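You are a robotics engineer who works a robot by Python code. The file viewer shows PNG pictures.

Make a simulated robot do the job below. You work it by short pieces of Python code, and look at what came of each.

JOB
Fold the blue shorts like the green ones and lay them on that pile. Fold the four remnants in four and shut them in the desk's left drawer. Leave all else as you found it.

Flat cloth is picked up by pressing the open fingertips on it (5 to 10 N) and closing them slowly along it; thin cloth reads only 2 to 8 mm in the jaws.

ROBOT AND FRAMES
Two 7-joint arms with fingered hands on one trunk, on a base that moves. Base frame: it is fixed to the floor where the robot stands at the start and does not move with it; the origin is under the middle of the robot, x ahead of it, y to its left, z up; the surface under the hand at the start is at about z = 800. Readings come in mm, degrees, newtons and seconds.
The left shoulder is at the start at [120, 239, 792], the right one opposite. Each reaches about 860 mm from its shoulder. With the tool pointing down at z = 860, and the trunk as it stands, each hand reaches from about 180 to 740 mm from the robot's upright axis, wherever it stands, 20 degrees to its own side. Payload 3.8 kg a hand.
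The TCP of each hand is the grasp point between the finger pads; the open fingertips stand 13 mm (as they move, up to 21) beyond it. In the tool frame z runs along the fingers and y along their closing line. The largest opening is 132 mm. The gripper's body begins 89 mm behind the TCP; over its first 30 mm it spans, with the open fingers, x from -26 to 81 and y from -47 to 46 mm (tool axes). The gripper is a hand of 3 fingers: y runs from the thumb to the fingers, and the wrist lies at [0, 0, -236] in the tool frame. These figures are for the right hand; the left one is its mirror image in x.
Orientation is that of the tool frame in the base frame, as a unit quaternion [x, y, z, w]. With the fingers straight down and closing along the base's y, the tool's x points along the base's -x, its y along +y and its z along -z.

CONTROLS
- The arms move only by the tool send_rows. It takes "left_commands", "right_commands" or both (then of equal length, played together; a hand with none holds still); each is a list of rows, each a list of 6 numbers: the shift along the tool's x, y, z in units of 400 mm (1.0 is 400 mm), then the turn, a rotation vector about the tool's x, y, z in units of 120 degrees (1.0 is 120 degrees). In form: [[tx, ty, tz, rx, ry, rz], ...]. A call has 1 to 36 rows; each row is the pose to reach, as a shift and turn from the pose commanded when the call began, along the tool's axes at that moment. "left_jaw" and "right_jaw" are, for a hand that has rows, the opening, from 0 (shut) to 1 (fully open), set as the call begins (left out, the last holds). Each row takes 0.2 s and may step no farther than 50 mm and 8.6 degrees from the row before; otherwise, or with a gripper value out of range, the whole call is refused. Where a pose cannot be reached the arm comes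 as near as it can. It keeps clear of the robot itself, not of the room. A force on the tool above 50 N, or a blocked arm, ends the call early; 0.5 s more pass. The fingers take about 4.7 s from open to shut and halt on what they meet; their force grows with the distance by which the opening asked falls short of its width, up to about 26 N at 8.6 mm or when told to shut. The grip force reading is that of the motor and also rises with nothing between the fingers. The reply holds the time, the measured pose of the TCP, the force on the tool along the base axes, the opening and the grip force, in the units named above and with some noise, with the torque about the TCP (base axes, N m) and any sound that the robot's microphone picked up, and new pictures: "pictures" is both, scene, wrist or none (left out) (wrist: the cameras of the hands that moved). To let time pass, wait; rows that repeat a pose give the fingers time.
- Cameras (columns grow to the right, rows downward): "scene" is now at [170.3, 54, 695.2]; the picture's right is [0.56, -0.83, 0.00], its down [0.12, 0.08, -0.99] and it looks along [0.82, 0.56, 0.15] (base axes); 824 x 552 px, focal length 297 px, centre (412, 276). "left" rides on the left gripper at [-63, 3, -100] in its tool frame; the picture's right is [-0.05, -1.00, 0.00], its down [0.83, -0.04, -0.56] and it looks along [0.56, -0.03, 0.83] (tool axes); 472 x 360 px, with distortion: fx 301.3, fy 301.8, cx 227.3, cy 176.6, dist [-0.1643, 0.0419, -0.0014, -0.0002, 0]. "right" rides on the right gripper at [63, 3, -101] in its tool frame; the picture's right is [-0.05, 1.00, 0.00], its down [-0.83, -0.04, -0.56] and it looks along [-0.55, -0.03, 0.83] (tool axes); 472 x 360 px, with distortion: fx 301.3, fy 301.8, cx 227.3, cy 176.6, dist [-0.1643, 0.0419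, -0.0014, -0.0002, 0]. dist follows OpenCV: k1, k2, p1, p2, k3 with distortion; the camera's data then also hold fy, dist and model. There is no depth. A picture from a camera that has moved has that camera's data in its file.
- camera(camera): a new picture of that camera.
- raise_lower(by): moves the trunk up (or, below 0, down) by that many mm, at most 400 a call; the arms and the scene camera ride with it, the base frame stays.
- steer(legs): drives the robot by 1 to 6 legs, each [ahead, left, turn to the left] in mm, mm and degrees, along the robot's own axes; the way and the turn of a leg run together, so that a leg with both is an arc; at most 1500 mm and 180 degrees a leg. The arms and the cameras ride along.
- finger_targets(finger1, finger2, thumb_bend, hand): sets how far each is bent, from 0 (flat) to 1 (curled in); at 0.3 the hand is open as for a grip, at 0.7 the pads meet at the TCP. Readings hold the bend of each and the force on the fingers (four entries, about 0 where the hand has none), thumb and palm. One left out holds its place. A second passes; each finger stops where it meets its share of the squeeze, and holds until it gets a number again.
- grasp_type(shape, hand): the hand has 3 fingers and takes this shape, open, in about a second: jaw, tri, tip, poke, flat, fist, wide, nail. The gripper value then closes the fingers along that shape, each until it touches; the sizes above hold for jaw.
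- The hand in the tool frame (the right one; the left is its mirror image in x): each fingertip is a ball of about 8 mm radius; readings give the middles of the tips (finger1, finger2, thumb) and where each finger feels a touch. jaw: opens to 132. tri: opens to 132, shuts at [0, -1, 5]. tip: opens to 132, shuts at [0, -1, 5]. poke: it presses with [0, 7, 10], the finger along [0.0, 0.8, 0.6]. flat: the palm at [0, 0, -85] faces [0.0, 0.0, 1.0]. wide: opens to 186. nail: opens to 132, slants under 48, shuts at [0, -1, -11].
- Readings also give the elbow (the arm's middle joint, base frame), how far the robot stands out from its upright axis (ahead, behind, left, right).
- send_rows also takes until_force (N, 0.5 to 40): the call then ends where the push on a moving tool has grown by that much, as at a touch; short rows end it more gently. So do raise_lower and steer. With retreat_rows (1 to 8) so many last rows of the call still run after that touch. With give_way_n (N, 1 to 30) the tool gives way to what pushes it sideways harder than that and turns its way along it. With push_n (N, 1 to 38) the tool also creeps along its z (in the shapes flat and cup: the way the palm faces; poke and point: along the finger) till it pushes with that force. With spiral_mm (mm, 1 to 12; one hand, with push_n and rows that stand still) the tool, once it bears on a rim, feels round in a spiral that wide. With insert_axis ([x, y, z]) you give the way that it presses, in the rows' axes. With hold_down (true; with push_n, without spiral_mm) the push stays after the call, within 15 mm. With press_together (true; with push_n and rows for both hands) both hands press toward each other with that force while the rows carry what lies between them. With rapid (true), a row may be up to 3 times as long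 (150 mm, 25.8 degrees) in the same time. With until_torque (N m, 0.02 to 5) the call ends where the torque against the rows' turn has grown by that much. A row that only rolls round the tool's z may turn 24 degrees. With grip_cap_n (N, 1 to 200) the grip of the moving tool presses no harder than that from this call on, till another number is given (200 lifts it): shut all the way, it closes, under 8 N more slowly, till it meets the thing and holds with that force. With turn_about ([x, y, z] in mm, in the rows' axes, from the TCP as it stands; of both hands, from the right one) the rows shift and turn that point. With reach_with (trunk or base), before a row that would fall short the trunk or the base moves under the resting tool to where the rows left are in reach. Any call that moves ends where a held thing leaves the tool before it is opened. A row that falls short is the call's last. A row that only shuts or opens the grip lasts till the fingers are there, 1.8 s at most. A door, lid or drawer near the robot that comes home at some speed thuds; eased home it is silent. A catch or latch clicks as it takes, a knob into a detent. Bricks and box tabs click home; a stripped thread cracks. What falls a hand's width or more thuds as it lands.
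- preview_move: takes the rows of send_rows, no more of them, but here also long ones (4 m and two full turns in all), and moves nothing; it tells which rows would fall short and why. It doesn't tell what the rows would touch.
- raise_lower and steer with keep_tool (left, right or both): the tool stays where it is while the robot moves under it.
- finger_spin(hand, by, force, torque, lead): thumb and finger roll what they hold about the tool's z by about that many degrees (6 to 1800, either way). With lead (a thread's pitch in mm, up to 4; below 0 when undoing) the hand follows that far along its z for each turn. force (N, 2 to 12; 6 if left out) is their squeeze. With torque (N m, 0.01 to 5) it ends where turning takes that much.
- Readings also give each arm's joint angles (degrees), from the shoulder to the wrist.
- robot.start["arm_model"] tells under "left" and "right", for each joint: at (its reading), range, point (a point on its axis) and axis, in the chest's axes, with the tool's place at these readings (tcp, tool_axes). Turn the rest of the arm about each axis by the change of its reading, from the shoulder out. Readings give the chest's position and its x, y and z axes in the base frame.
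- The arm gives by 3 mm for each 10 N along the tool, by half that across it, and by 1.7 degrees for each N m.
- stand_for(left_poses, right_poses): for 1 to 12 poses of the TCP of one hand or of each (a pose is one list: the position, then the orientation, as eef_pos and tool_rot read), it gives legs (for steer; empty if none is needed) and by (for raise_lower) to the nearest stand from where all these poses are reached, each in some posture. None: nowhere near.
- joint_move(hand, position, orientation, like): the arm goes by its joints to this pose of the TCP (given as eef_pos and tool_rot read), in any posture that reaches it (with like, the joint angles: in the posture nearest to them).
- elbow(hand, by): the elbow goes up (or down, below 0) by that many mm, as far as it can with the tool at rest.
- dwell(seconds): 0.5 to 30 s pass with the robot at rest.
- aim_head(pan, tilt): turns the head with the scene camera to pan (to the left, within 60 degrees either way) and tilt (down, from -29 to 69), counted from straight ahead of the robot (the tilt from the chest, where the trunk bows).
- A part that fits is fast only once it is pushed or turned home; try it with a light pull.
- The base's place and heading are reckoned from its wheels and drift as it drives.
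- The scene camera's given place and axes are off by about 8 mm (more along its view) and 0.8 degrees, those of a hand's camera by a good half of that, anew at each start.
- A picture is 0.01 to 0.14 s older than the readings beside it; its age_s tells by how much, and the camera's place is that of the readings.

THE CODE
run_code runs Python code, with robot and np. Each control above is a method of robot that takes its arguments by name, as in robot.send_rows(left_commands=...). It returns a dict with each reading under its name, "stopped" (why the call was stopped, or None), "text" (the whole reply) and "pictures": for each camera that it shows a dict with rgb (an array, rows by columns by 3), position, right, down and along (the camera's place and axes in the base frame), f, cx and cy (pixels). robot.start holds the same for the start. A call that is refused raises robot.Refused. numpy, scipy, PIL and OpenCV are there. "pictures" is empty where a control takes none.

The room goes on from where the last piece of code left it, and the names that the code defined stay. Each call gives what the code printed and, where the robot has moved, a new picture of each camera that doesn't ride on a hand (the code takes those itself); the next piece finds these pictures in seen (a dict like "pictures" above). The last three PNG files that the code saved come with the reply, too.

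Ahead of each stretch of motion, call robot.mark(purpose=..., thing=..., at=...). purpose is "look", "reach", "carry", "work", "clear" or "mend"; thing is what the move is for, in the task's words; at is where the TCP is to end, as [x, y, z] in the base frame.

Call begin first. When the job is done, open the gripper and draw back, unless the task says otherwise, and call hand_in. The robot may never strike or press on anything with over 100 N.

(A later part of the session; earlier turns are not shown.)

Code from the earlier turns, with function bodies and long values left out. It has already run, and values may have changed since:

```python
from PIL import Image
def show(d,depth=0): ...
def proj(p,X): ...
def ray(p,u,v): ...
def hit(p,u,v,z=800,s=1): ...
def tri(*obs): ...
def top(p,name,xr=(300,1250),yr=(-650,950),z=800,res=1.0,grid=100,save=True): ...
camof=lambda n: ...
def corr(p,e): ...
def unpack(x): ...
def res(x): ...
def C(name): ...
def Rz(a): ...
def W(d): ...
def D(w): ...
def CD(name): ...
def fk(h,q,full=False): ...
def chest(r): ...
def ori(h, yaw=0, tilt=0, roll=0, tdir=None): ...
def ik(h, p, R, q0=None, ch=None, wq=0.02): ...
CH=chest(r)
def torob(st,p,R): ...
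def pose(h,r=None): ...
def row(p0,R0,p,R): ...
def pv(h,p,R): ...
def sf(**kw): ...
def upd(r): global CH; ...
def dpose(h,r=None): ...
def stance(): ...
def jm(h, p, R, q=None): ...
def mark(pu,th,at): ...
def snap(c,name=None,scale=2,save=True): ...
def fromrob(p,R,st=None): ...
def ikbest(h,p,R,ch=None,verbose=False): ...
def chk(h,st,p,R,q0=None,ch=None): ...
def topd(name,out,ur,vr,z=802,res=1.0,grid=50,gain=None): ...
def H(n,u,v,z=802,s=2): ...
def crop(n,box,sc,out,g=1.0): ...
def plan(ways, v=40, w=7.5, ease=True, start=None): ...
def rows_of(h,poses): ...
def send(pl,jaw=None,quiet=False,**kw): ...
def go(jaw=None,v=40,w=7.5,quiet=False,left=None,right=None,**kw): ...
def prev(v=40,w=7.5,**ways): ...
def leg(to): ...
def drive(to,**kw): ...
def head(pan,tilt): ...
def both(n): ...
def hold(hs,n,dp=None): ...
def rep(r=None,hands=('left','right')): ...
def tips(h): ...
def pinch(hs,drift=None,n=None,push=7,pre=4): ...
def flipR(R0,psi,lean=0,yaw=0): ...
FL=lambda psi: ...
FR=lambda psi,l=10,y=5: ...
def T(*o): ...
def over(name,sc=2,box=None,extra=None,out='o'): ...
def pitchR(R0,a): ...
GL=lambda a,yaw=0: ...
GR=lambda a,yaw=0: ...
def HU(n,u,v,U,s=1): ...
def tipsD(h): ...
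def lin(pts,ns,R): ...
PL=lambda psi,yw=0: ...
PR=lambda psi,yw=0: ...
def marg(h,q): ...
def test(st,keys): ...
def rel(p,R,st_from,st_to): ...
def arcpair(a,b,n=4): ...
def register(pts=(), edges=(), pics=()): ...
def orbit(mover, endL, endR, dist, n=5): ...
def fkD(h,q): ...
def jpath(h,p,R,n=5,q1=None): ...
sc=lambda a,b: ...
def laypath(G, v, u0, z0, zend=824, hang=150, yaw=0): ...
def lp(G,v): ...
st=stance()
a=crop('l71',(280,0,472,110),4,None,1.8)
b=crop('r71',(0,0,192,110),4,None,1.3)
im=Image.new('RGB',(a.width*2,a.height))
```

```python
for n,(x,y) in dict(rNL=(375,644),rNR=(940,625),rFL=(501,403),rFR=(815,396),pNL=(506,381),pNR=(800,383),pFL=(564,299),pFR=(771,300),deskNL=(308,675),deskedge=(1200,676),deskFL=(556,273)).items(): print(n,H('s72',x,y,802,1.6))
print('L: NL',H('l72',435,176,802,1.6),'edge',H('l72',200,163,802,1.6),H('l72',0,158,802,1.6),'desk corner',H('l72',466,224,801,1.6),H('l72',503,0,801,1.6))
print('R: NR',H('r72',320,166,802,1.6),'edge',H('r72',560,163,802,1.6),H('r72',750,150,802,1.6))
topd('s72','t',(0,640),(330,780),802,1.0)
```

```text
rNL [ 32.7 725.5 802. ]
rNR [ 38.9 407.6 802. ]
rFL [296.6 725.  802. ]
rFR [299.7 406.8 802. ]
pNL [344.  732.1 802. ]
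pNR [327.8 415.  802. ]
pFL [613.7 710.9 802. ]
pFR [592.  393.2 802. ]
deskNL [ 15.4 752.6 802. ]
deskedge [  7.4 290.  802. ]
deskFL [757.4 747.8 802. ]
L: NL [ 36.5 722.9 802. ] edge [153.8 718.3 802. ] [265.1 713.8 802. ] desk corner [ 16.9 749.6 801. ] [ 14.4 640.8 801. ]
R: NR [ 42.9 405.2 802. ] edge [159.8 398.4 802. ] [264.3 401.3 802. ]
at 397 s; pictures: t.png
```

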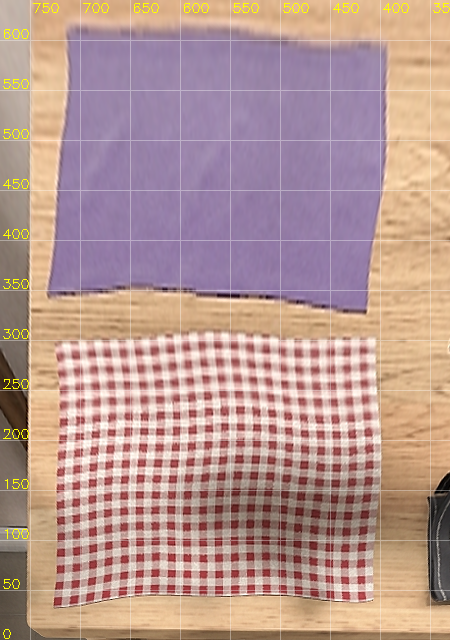

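```python
mark('reach','red check remnant',[168,694,815])
r=go(left=[((160,694,868),GL(0)),((168,694,835),GL(0)),((168,694,815),GL(0))],right=[((163,423,868),GR(0)),((172,424,835),GR(0)),((172,424,815),GR(0))],v=28)
mark('work','red check remnant',[168,694,812])
r=pinch(['left','right'],push=8)
snap('scene','s73',1.6,True); both(73)
```

```text
t 399.3 stopped: None stance [-311.4  567.2   -0.7] chest z 1171.9
  left [167.6 692.9 815.7] z [-0.0, -0.0, -1.0] y [1.0, -0.0, -0.0] F [0.0, 0.5, 0.2] w 55.8 g 0.1 q [75, 45, -70, 92, 76, -82, 63] elb [   9.  942. 1098.]
  right [172.  423.3 815.5] z [0.0, 0.0, -1.0] y [1.0, 0.0, 0.0] F [-0.7, -0.2, -0.4] w 55.1 g 0.0 q [81, 47, -79, 91, 81, -76, 61] elb [   7.  184. 1125.]
pressed [(np.float64(813.7), [-0.6, 2.2, 11.8]), (np.float64(812.1), [-0.8, -2.1, 10.4])]
t 406.5 stopped: None stance [-311.4  567.2   -0.7] chest z 1171.8
  left [168.  692.3 814.5] z [0.0, -0.01, -1.0] y [1.0, -0.0, 0.0] F [1.0, -0.6, 6.0] w 0.0 g 25.8 q [75, 45, -70, 92, 76, -82, 62] elb [   8.  941. 1096.]
  right [172.1 423.9 812.2] z [0.01, 0.01, -1.0] y [1.0, 0.0, 0.01] F [-1.6, 0.0, 10.0] w 0.0 g 26.2 q [80, 46, -78, 90, 80, -76, 61] elb [   7.  185. 1122.]
[('gap 11.7', [0.72, 0.72, 0.71]), ('gap 11.7', [0.72, 0.72, 0.69])]
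at 408 s; pictures: scene, s73.png, both.png
```

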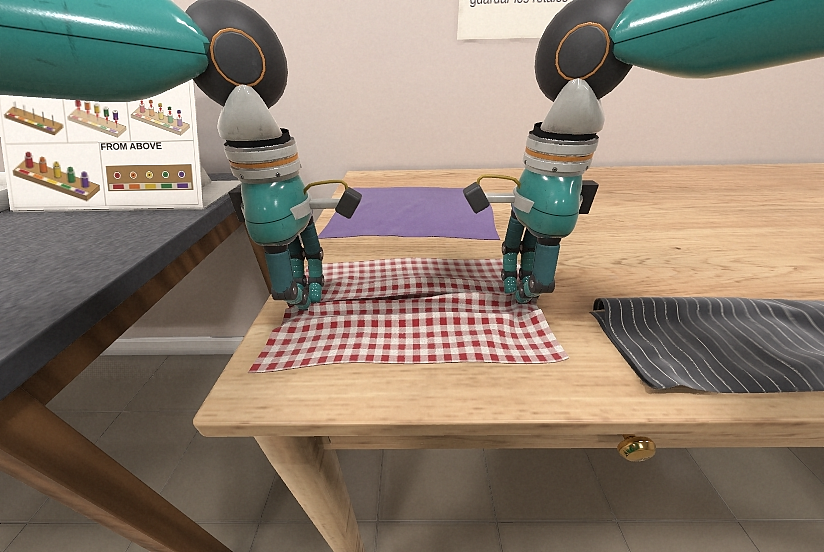

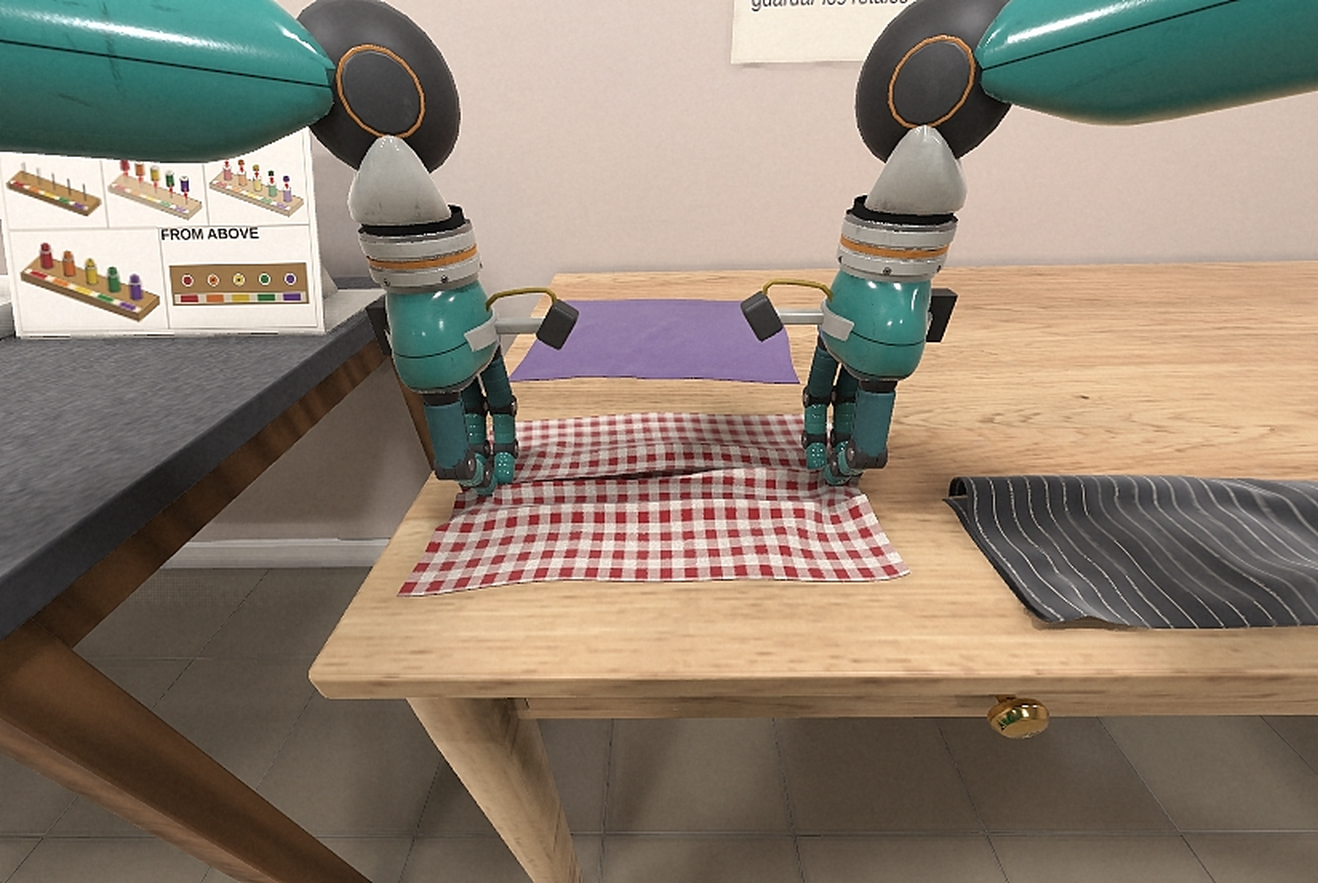

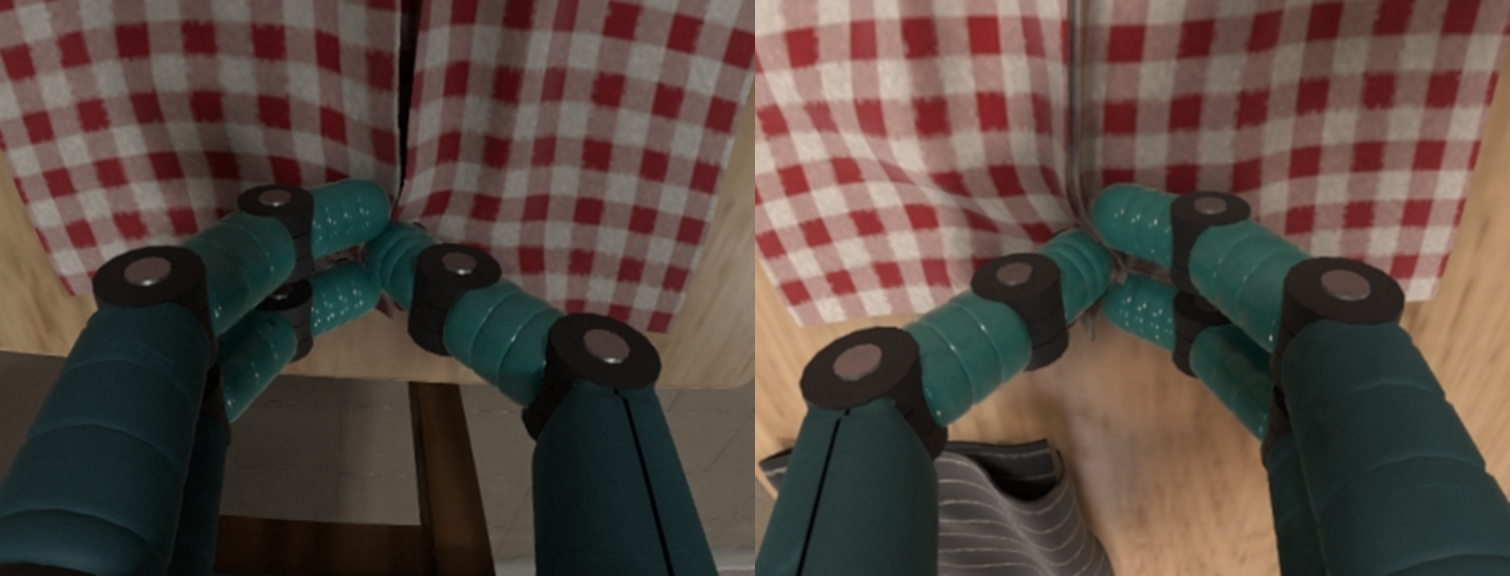

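```python
a=crop('l73',(170,60,320,230),5,None,1.7); b=crop('r73',(140,60,290,230),5,None,1.2)
im=Image.new('RGB',(a.width*2,a.height)); im.paste(a,(0,0)); im.paste(b,(a.width,0)); im.save('both.png')
crop('s73',(240,240,580,385),4.5,'a')
print(r['text'])
```

```text
time: 406.5
left_eef_pos: [652.2, 819.5, 814.5]
left_tool_rot: [0.765, 0.644, -0.002, 0.002]
left_force: [1.0, -0.6, 6.0]
left_mean force: [-0.21, -0.31, 7.93]
left_moment: [-0.07, 0.08, 0.01]
left_gripper_width: 0.0
left_finger_force: 25.8
left_shape: jaw
left_bend: [0.72, 0.72, 0.71]
left_finger forces: [0.0, 0.0, 0.1, 0.0, 0.1, 0.1]
left_fingertips: [[-11.1, 3.6, 5.4], [12.1, 4.4, 5.6], [0.4, -7.7, 4.0]]
left_joint angles: [74.9, 45.3, -70.1, 92.1, 75.8, -82.2, 62.4]
left_elbow: [536.0, 1091.8, 1096.1]
right_eef_pos: [611.1, 554.2, 812.2]
right_tool_rot: [0.764, 0.645, 0.004, 0.0]
right_force: [-1.6, 0.0, 10.0]
right_mean force: [-1.29, 0.26, 7.92]
right_moment: [0.06, -0.09, -0.02]
right_gripper_width: 0.0
right_finger_force: 26.2
right_shape: jaw
right_bend: [0.72, 0.72, 0.69]
right_finger forces: [0.0, 0.1, 0.0, 0.0, 0.1, 0.0]
right_fingertips: [[12.0, 2.1, 5.3], [-11.5, 1.7, 3.7], [0.2, -9.8, 2.9]]
right_joint angles: [80.5, 46.3, -78.5, 90.3, 80.5, -76.1, 60.8]
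right_elbow: [408.0, 347.0, 1122.1]
left joints allow a turn about the tool's z of: [230.0, -110.0]
right joints allow a turn about the tool's z of: [110.0, -230.0]
trunk travel left (down, up): [-467.0, 15.0]
robot x, y, heading: [158.6, 776.8, -10.4]
stands out: [540.0, 280.0, 450.0, 440.0]
chest position: [150.6, 776.4, 1171.8]
chest axes: [[0.9657, -0.1775, -0.1894], [0.1808, 0.9835, 0.0], [0.1863, -0.0343, 0.9819]]
head pan, tilt: [0.0, 35.0]
at 408 s; pictures: both.png, a.png
```

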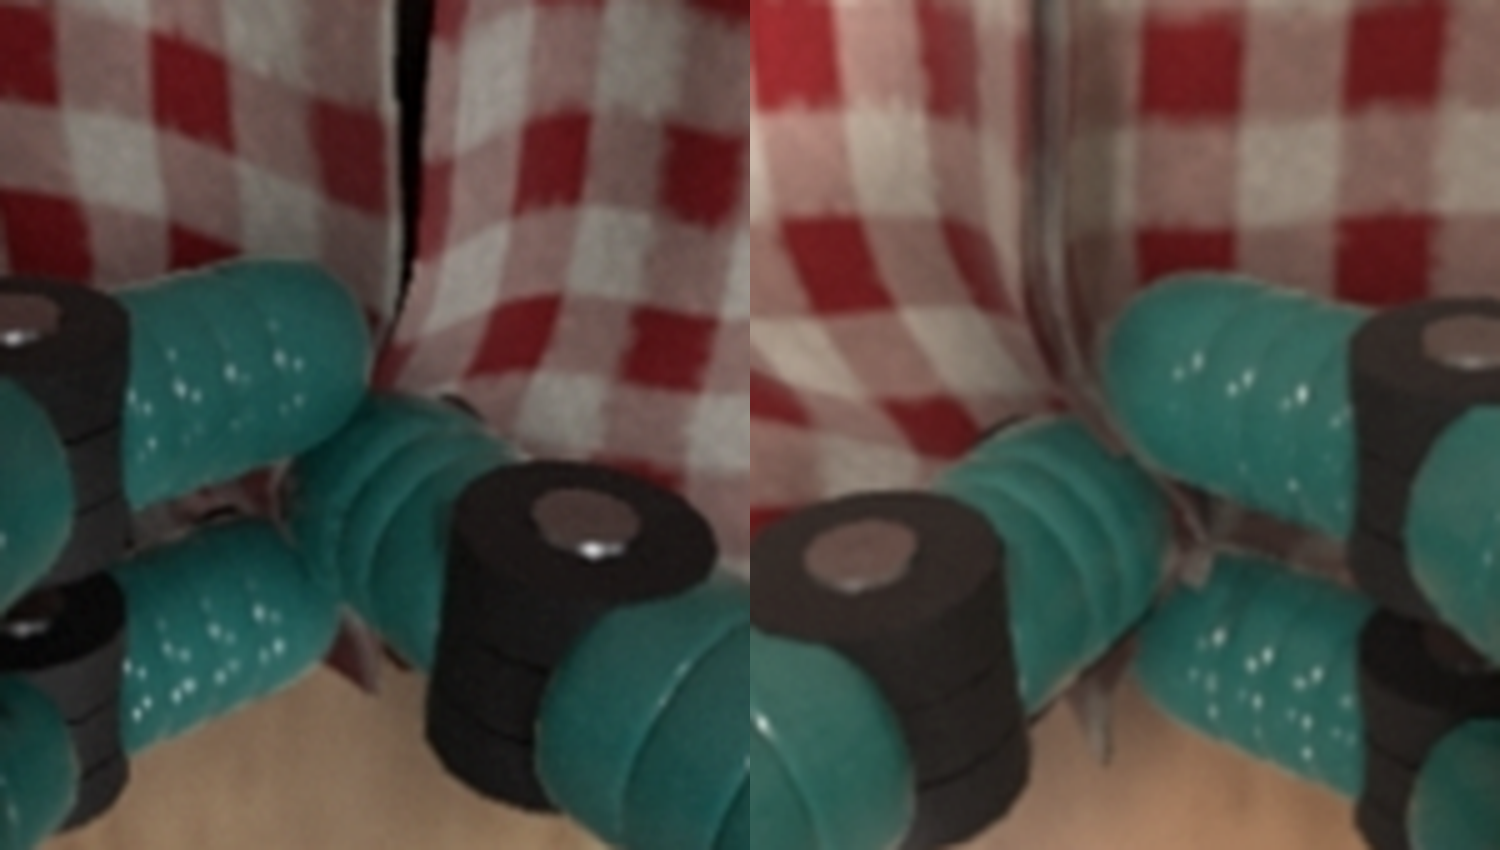

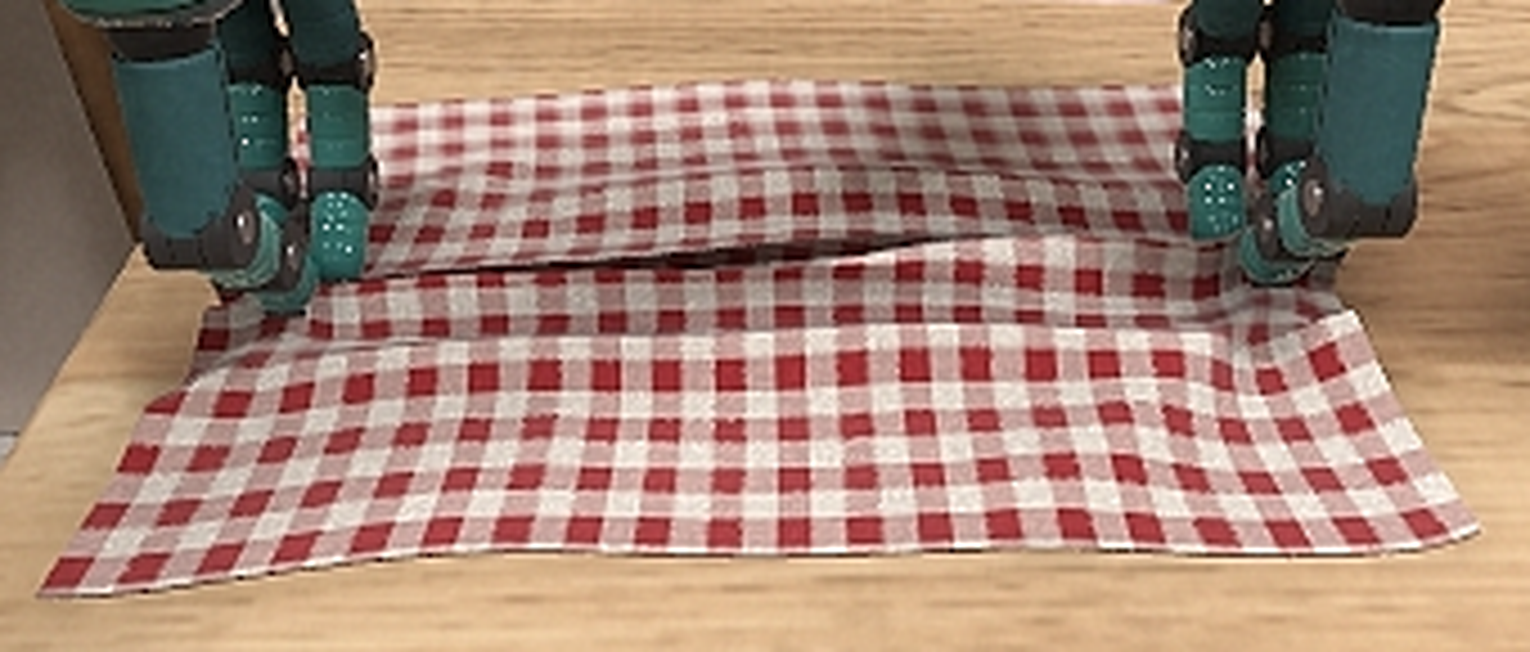

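```python
mark('work','red check remnant',[170,694,960])
r=go(left=[((169,694,850),GL(0))],right=[((171,423,850),GR(0))],v=14)
print(tips('left'),tips('right'))
snap('scene','s74',1.6,False); crop('s74',(220,220,600,400),4,'a'); both(74)
```

```text
t 409.8 stopped: None stance [-311.4  567.3   -0.7] chest z 1171.6
  left [168.1 695.1 845.3] z [0.0, 0.0, -1.0] y [1.0, -0.0, 0.0] F [-0.2, -2.1, 0.1] w 0.0 g 26.6 q [77, 47, -68, 95, 78, -85, 63] elb [  10.  947. 1112.]
  right [171.  422.2 844.9] z [-0.01, -0.0, -1.0] y [1.0, 0.0, -0.01] F [-0.5, 2.2, -0.6] w 0.0 g 26.4 q [83, 48, -77, 93, 83, -80, 61] elb [   8.  181. 1139.]
('gap 11.0', [0.72, 0.72, 0.71]) ('gap 11.7', [0.72, 0.72, 0.69])
at 410 s; pictures: scene, a.png, both.png
```

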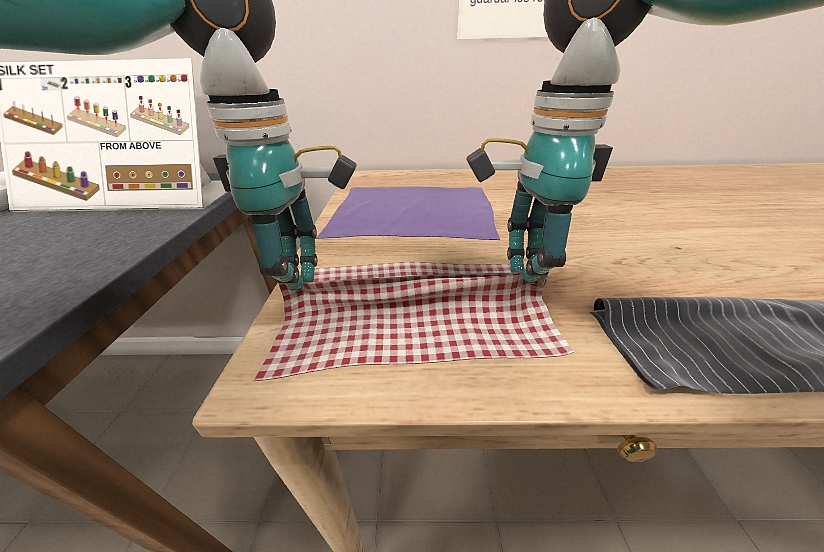

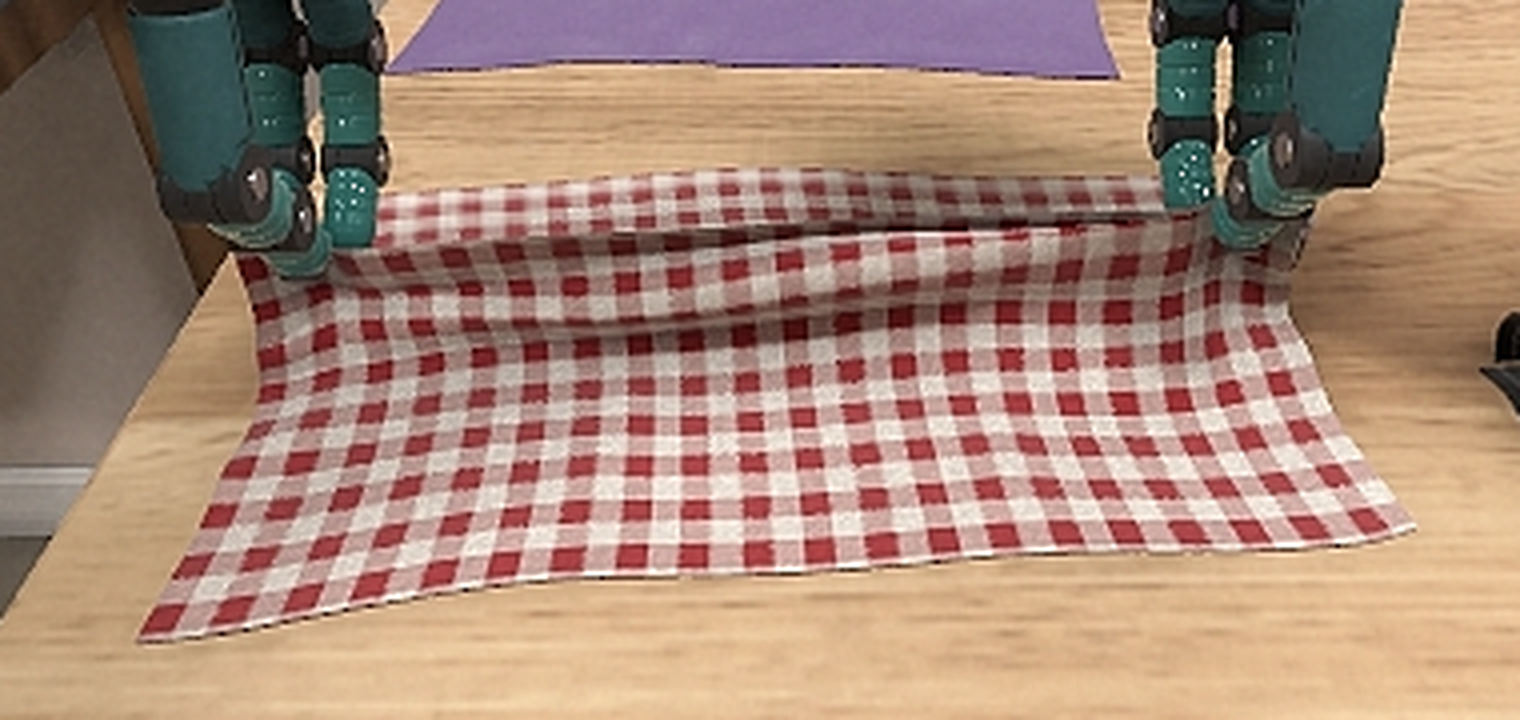

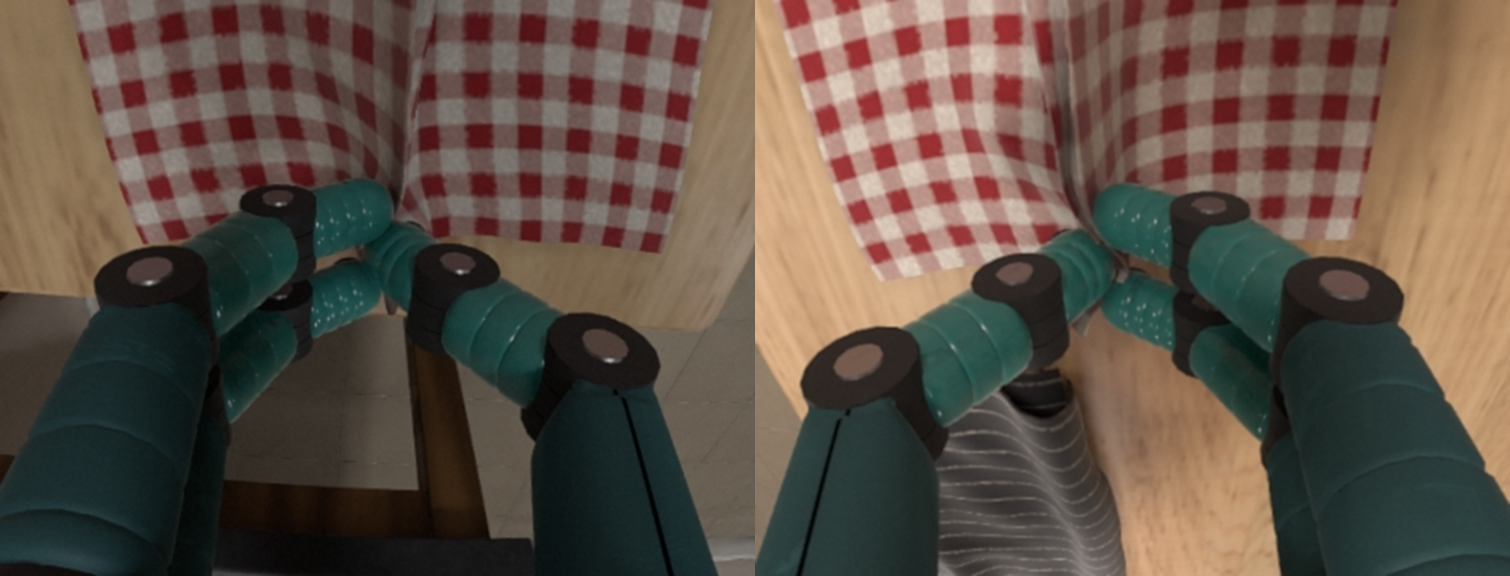

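```python
r=go(left=[((175,693,965),GL(0))],right=[((175,424,965),GR(0))],v=22)
print(tips('left'),tips('right'))
snap('scene','s75',1.6,False); crop('s75',(220,110,600,330),4,'a'); both(75)
```

```text
t 412.4 stopped: None stance [-311.4  567.3   -0.7] chest z 1171.5
  left [175.7 692.4 964.7] z [-0.01, 0.0, -1.0] y [1.0, 0.0, -0.01] F [-0.2, 0.1, -0.1] w 0.0 g 25.6 q [87, 50, -63, 95, 88, -96, 64] elb [  19.  944. 1172.]
  right [175.2 424.2 965.2] z [-0.0, -0.0, -1.0] y [1.0, 0.0, -0.0] F [-0.8, 0.3, -0.5] w 0.0 g 26.3 q [93, 52, -71, 95, 93, -90, 62] elb [   8.  177. 1200.]
('gap 9.6', [0.72, 0.72, 0.71]) ('gap 11.7', [0.72, 0.72, 0.69])
at 413 s; pictures: scene, a.png, both.png
```

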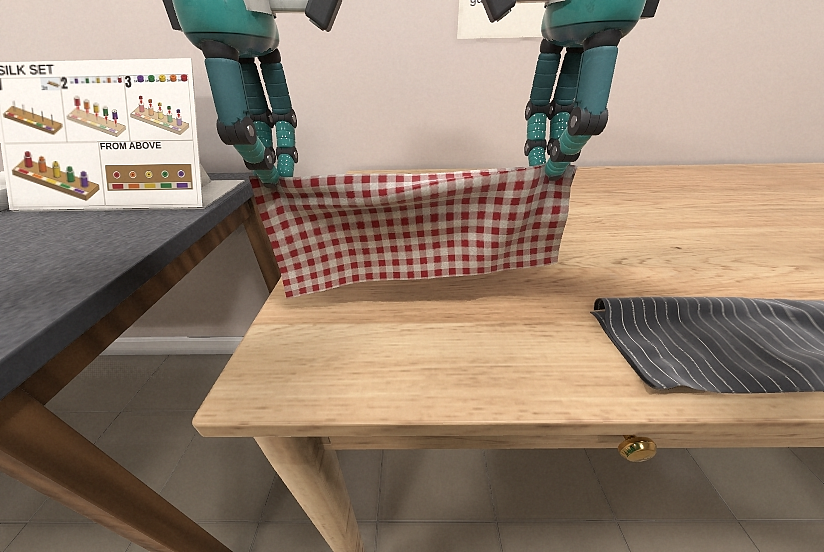

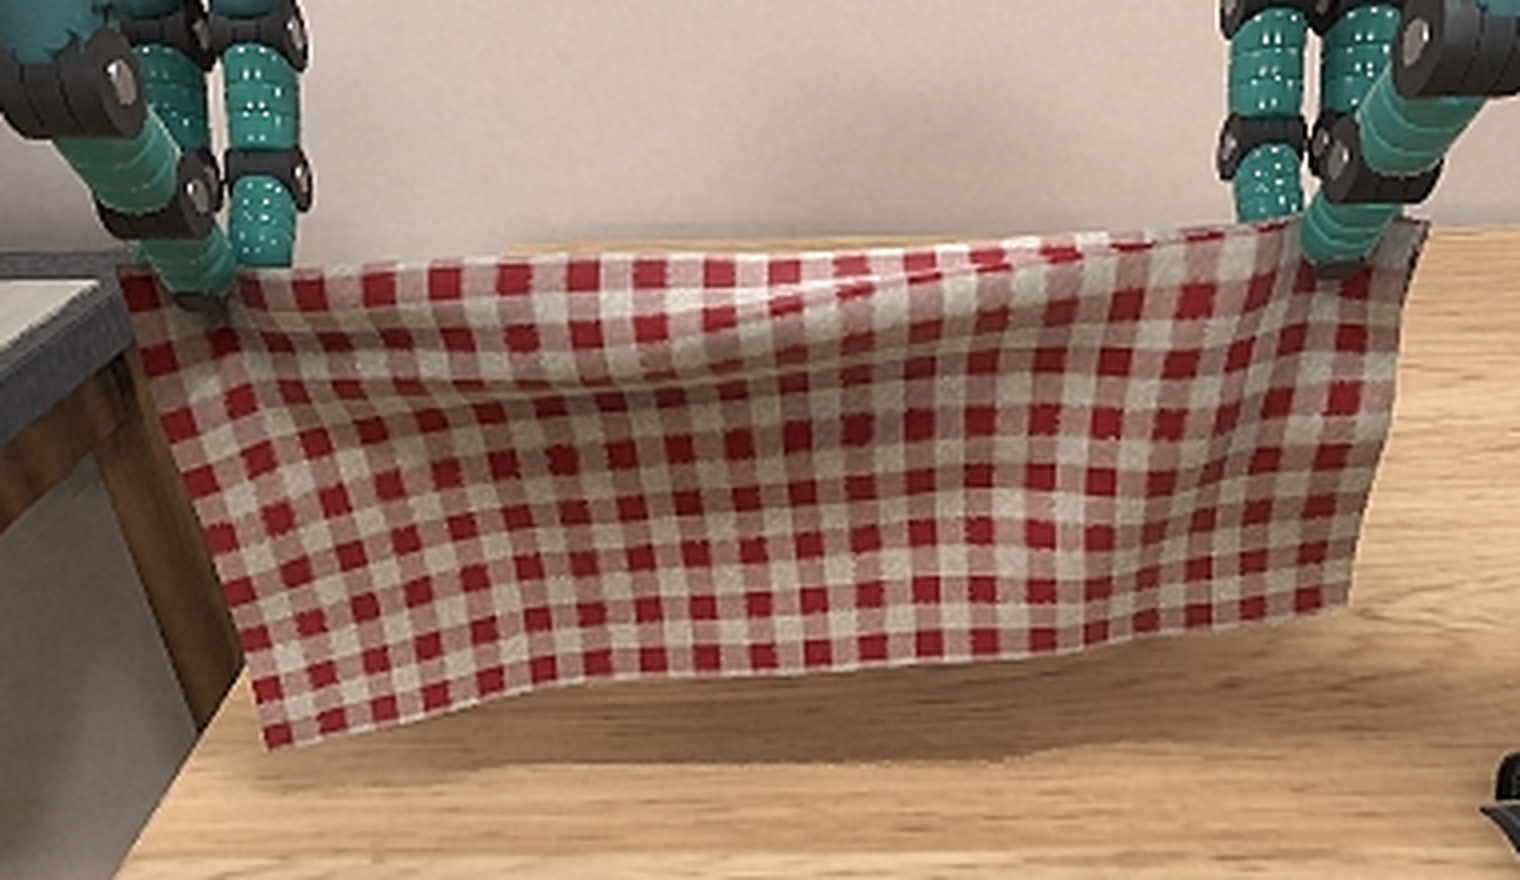

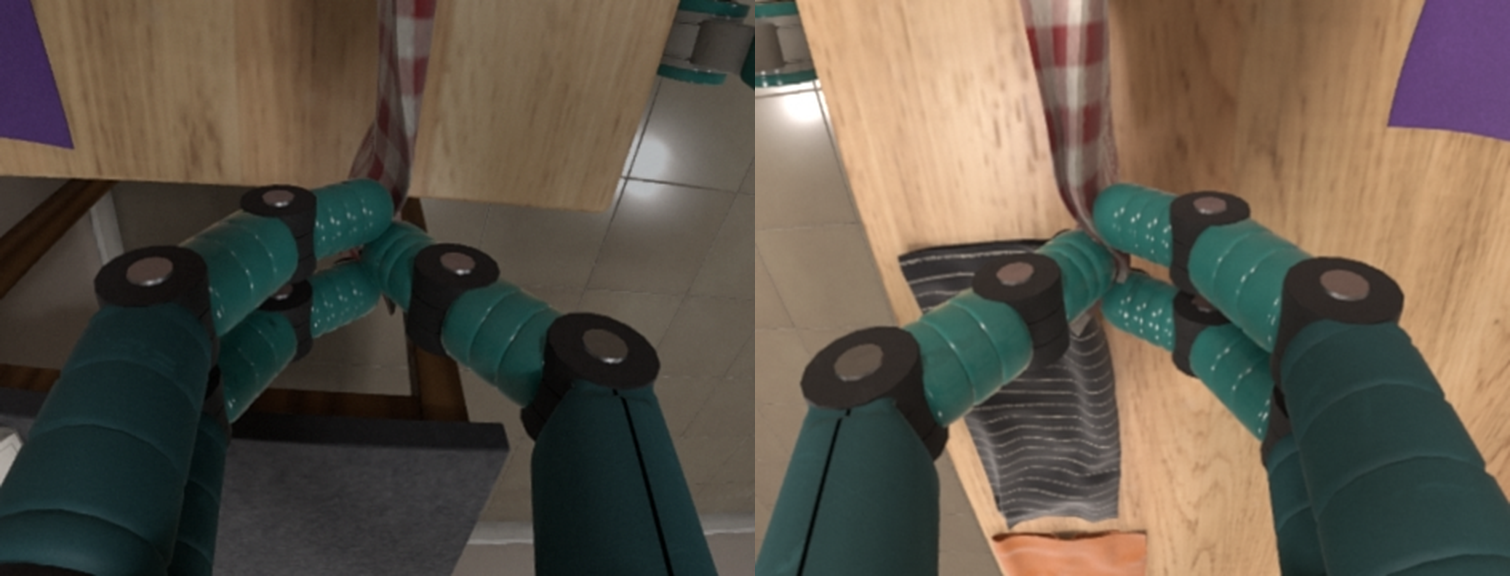

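```python
def cp(x,y): return (220+x/4,110+y/4)
for n,(x,y) in dict(BL=(267,750),TL=(120,266),BR=(1348,603),TR=(1427,220),BM=(800,670),TM=(780,256)).items(): print(n,HU('s75',*cp(x,y),175,1))
topd('s72','t',(0,340),(380,750),802,0.35)
```

```text
BL [175.  724.4 806.4]
TL [175.  720.8 959.2]
BR [175.  392.8 854.6]
TR [175.  402.7 964.2]
BM [175.  554.4 833.9]
TM [175.  559.1 958.5]
at 413 s; pictures: t.png
```

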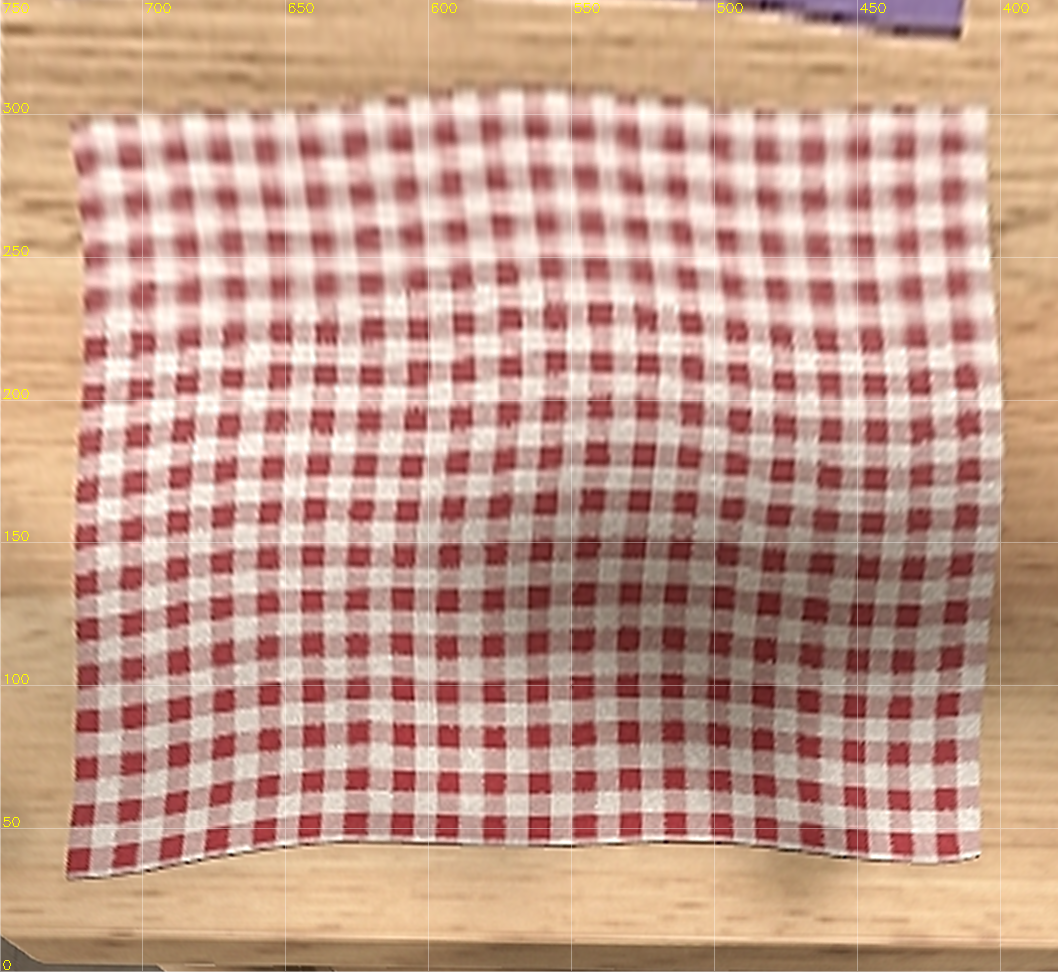

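```python
def lp(G,v): return [((90,v,976),G(0)),((48,v,968),G(0)),((52,v,950),G(0)),((82,v,914),G(-3)),((135,v,861),G(-10)),((172,v,828),G(-15)),((188,v,819),G(-16))]
L=lp(GL,693); R_=lp(GR,424)
o=prev(left=L,right=R_,v=22); print(o['text'][:60])
if 'every row' in o['text'][:60]:
    mark('carry','red check remnant',[188,693,819])
    r=go(left=L,right=R_,v=22)
    snap('scene','s76',1.6,False); crop('s76',(200,220,620,440),3.6,'a'); both(76)
```

```text
17 rows: ['every row is in reach']
every row is in reach
left fingertips at the last pose, as n
t 417.4 stopped: None stance [-311.4  567.2   -0.7] chest z 1171.4
  left [188.8 693.  819.7] z [-0.27, 0.0, -0.96] y [0.96, -0.0, -0.27] F [0.1, 0.2, 0.2] w 0.0 g 26.0 q [79, 36, -69, 66, 89, -93, 46] elb [  29.  884. 1096.]
  right [187.7 424.8 818.6] z [-0.28, 0.01, -0.96] y [0.96, -0.0, -0.28] F [-0.9, 0.2, 0.0] w 0.0 g 26.2 q [83, 36, -76, 64, 95, -89, 44] elb [  27.  241. 1113.]
at 417 s; pictures: scene, a.png, both.png
```

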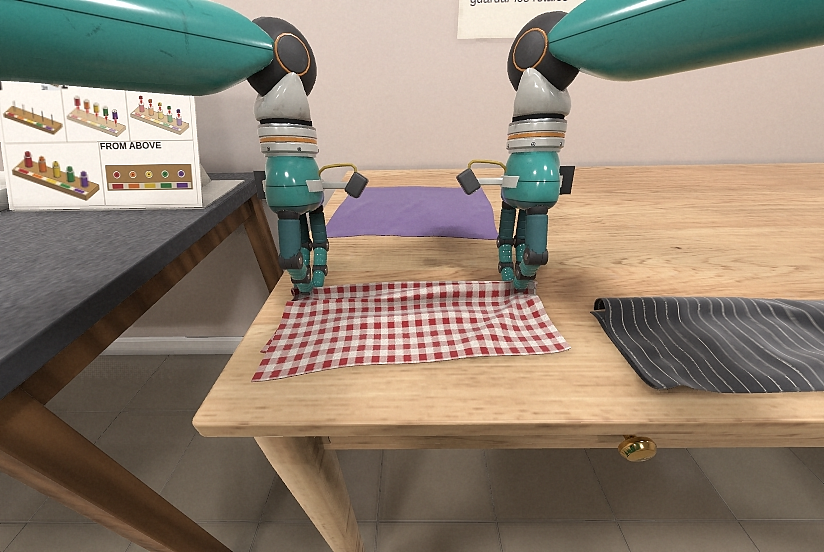

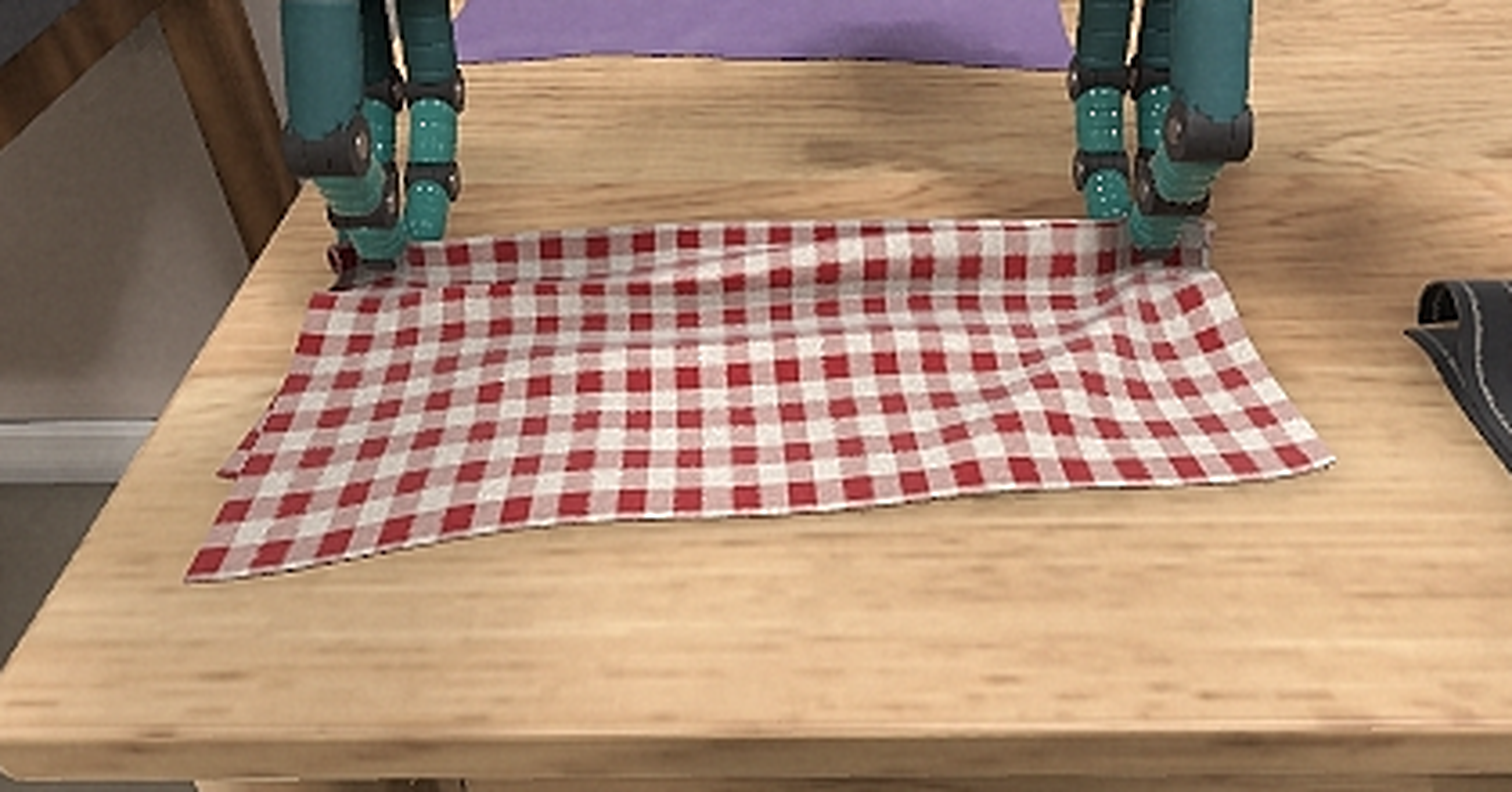

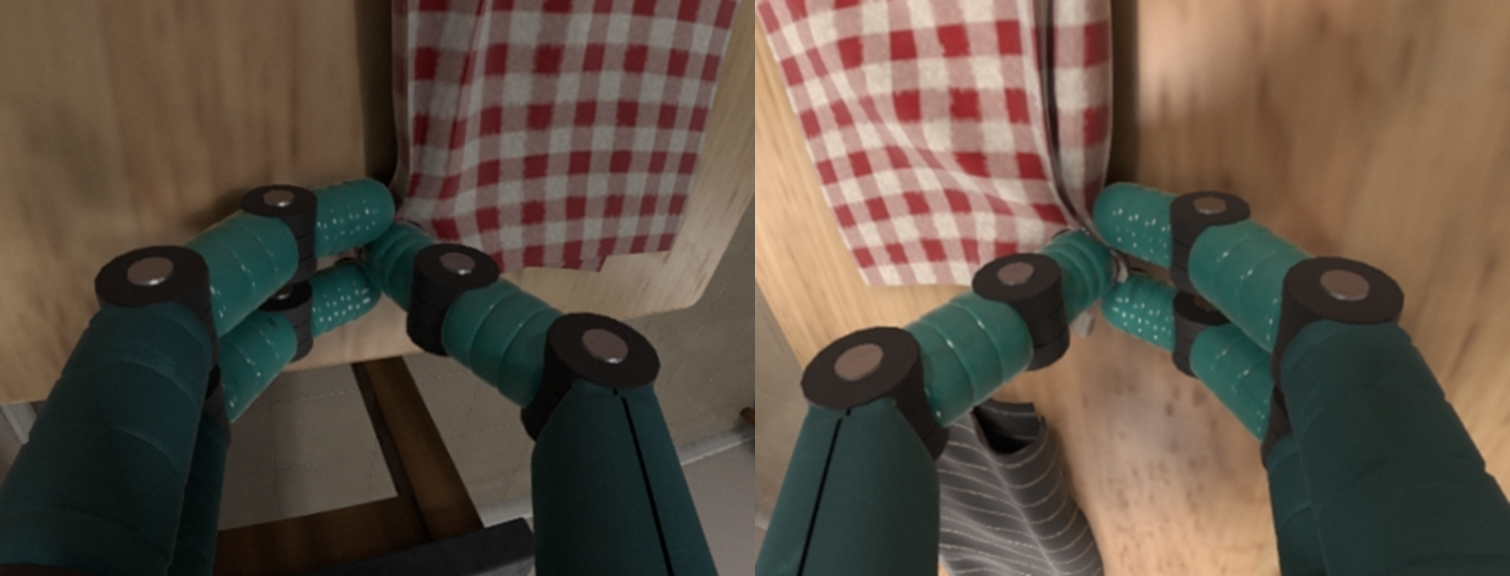

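```python
mark('clear','red check remnant',[150,424,900])
pl={'left':lin([(189,693,819),(199,693,821)],[4],GL(-16)),'right':lin([(188,424,819),(198,424,821)],[4],GR(-16))}
r=send(pl,jaw=dict(left=24,right=24),quiet=True)
L=[((206,693,850),GL(-12)),((150,690,885),ori('left',-50)),((85,685,875),ori('left',0))]
R_=[((205,424,850),GR(-12)),((180,424,890),GR(-4)),((160,424,900),GR(0))]
o=prev(left=L,right=R_,v=30); print(o['text'][:60])
mark('mend','red check remnant',[70,685,815])
r=go(left=L,right=R_,jaw=dict(left=30,right=32),v=30)
snap('scene','s77',1.6,False); crop('s77',(200,220,620,440),3.6,'a'); both(77)
```

```text
15 rows: ['every row is in reach']
every row is in reach
left fingertips at the last pose, as n
t 422.2 stopped: None stance [-311.4  567.2   -0.7] chest z 1171.4
  left [ 85.4 685.2 875.2] z [-0.0, -0.0, -1.0] y [0.0, 1.0, -0.0] F [0.2, 0.4, 0.1] w 30.3 g 0.1 q [74, 51, -64, 115, 78, -91, 168] elb [  -4.  971. 1110.]
  right [160.  424.2 899.5] z [0.0, 0.0, -1.0] y [1.0, 0.0, 0.0] F [-0.6, 0.2, -0.6] w 31.3 g 0.0 q [87, 52, -74, 98, 87, -84, 64] elb [   4.  170. 1169.]
at 422 s; pictures: scene, a.png, both.png
```

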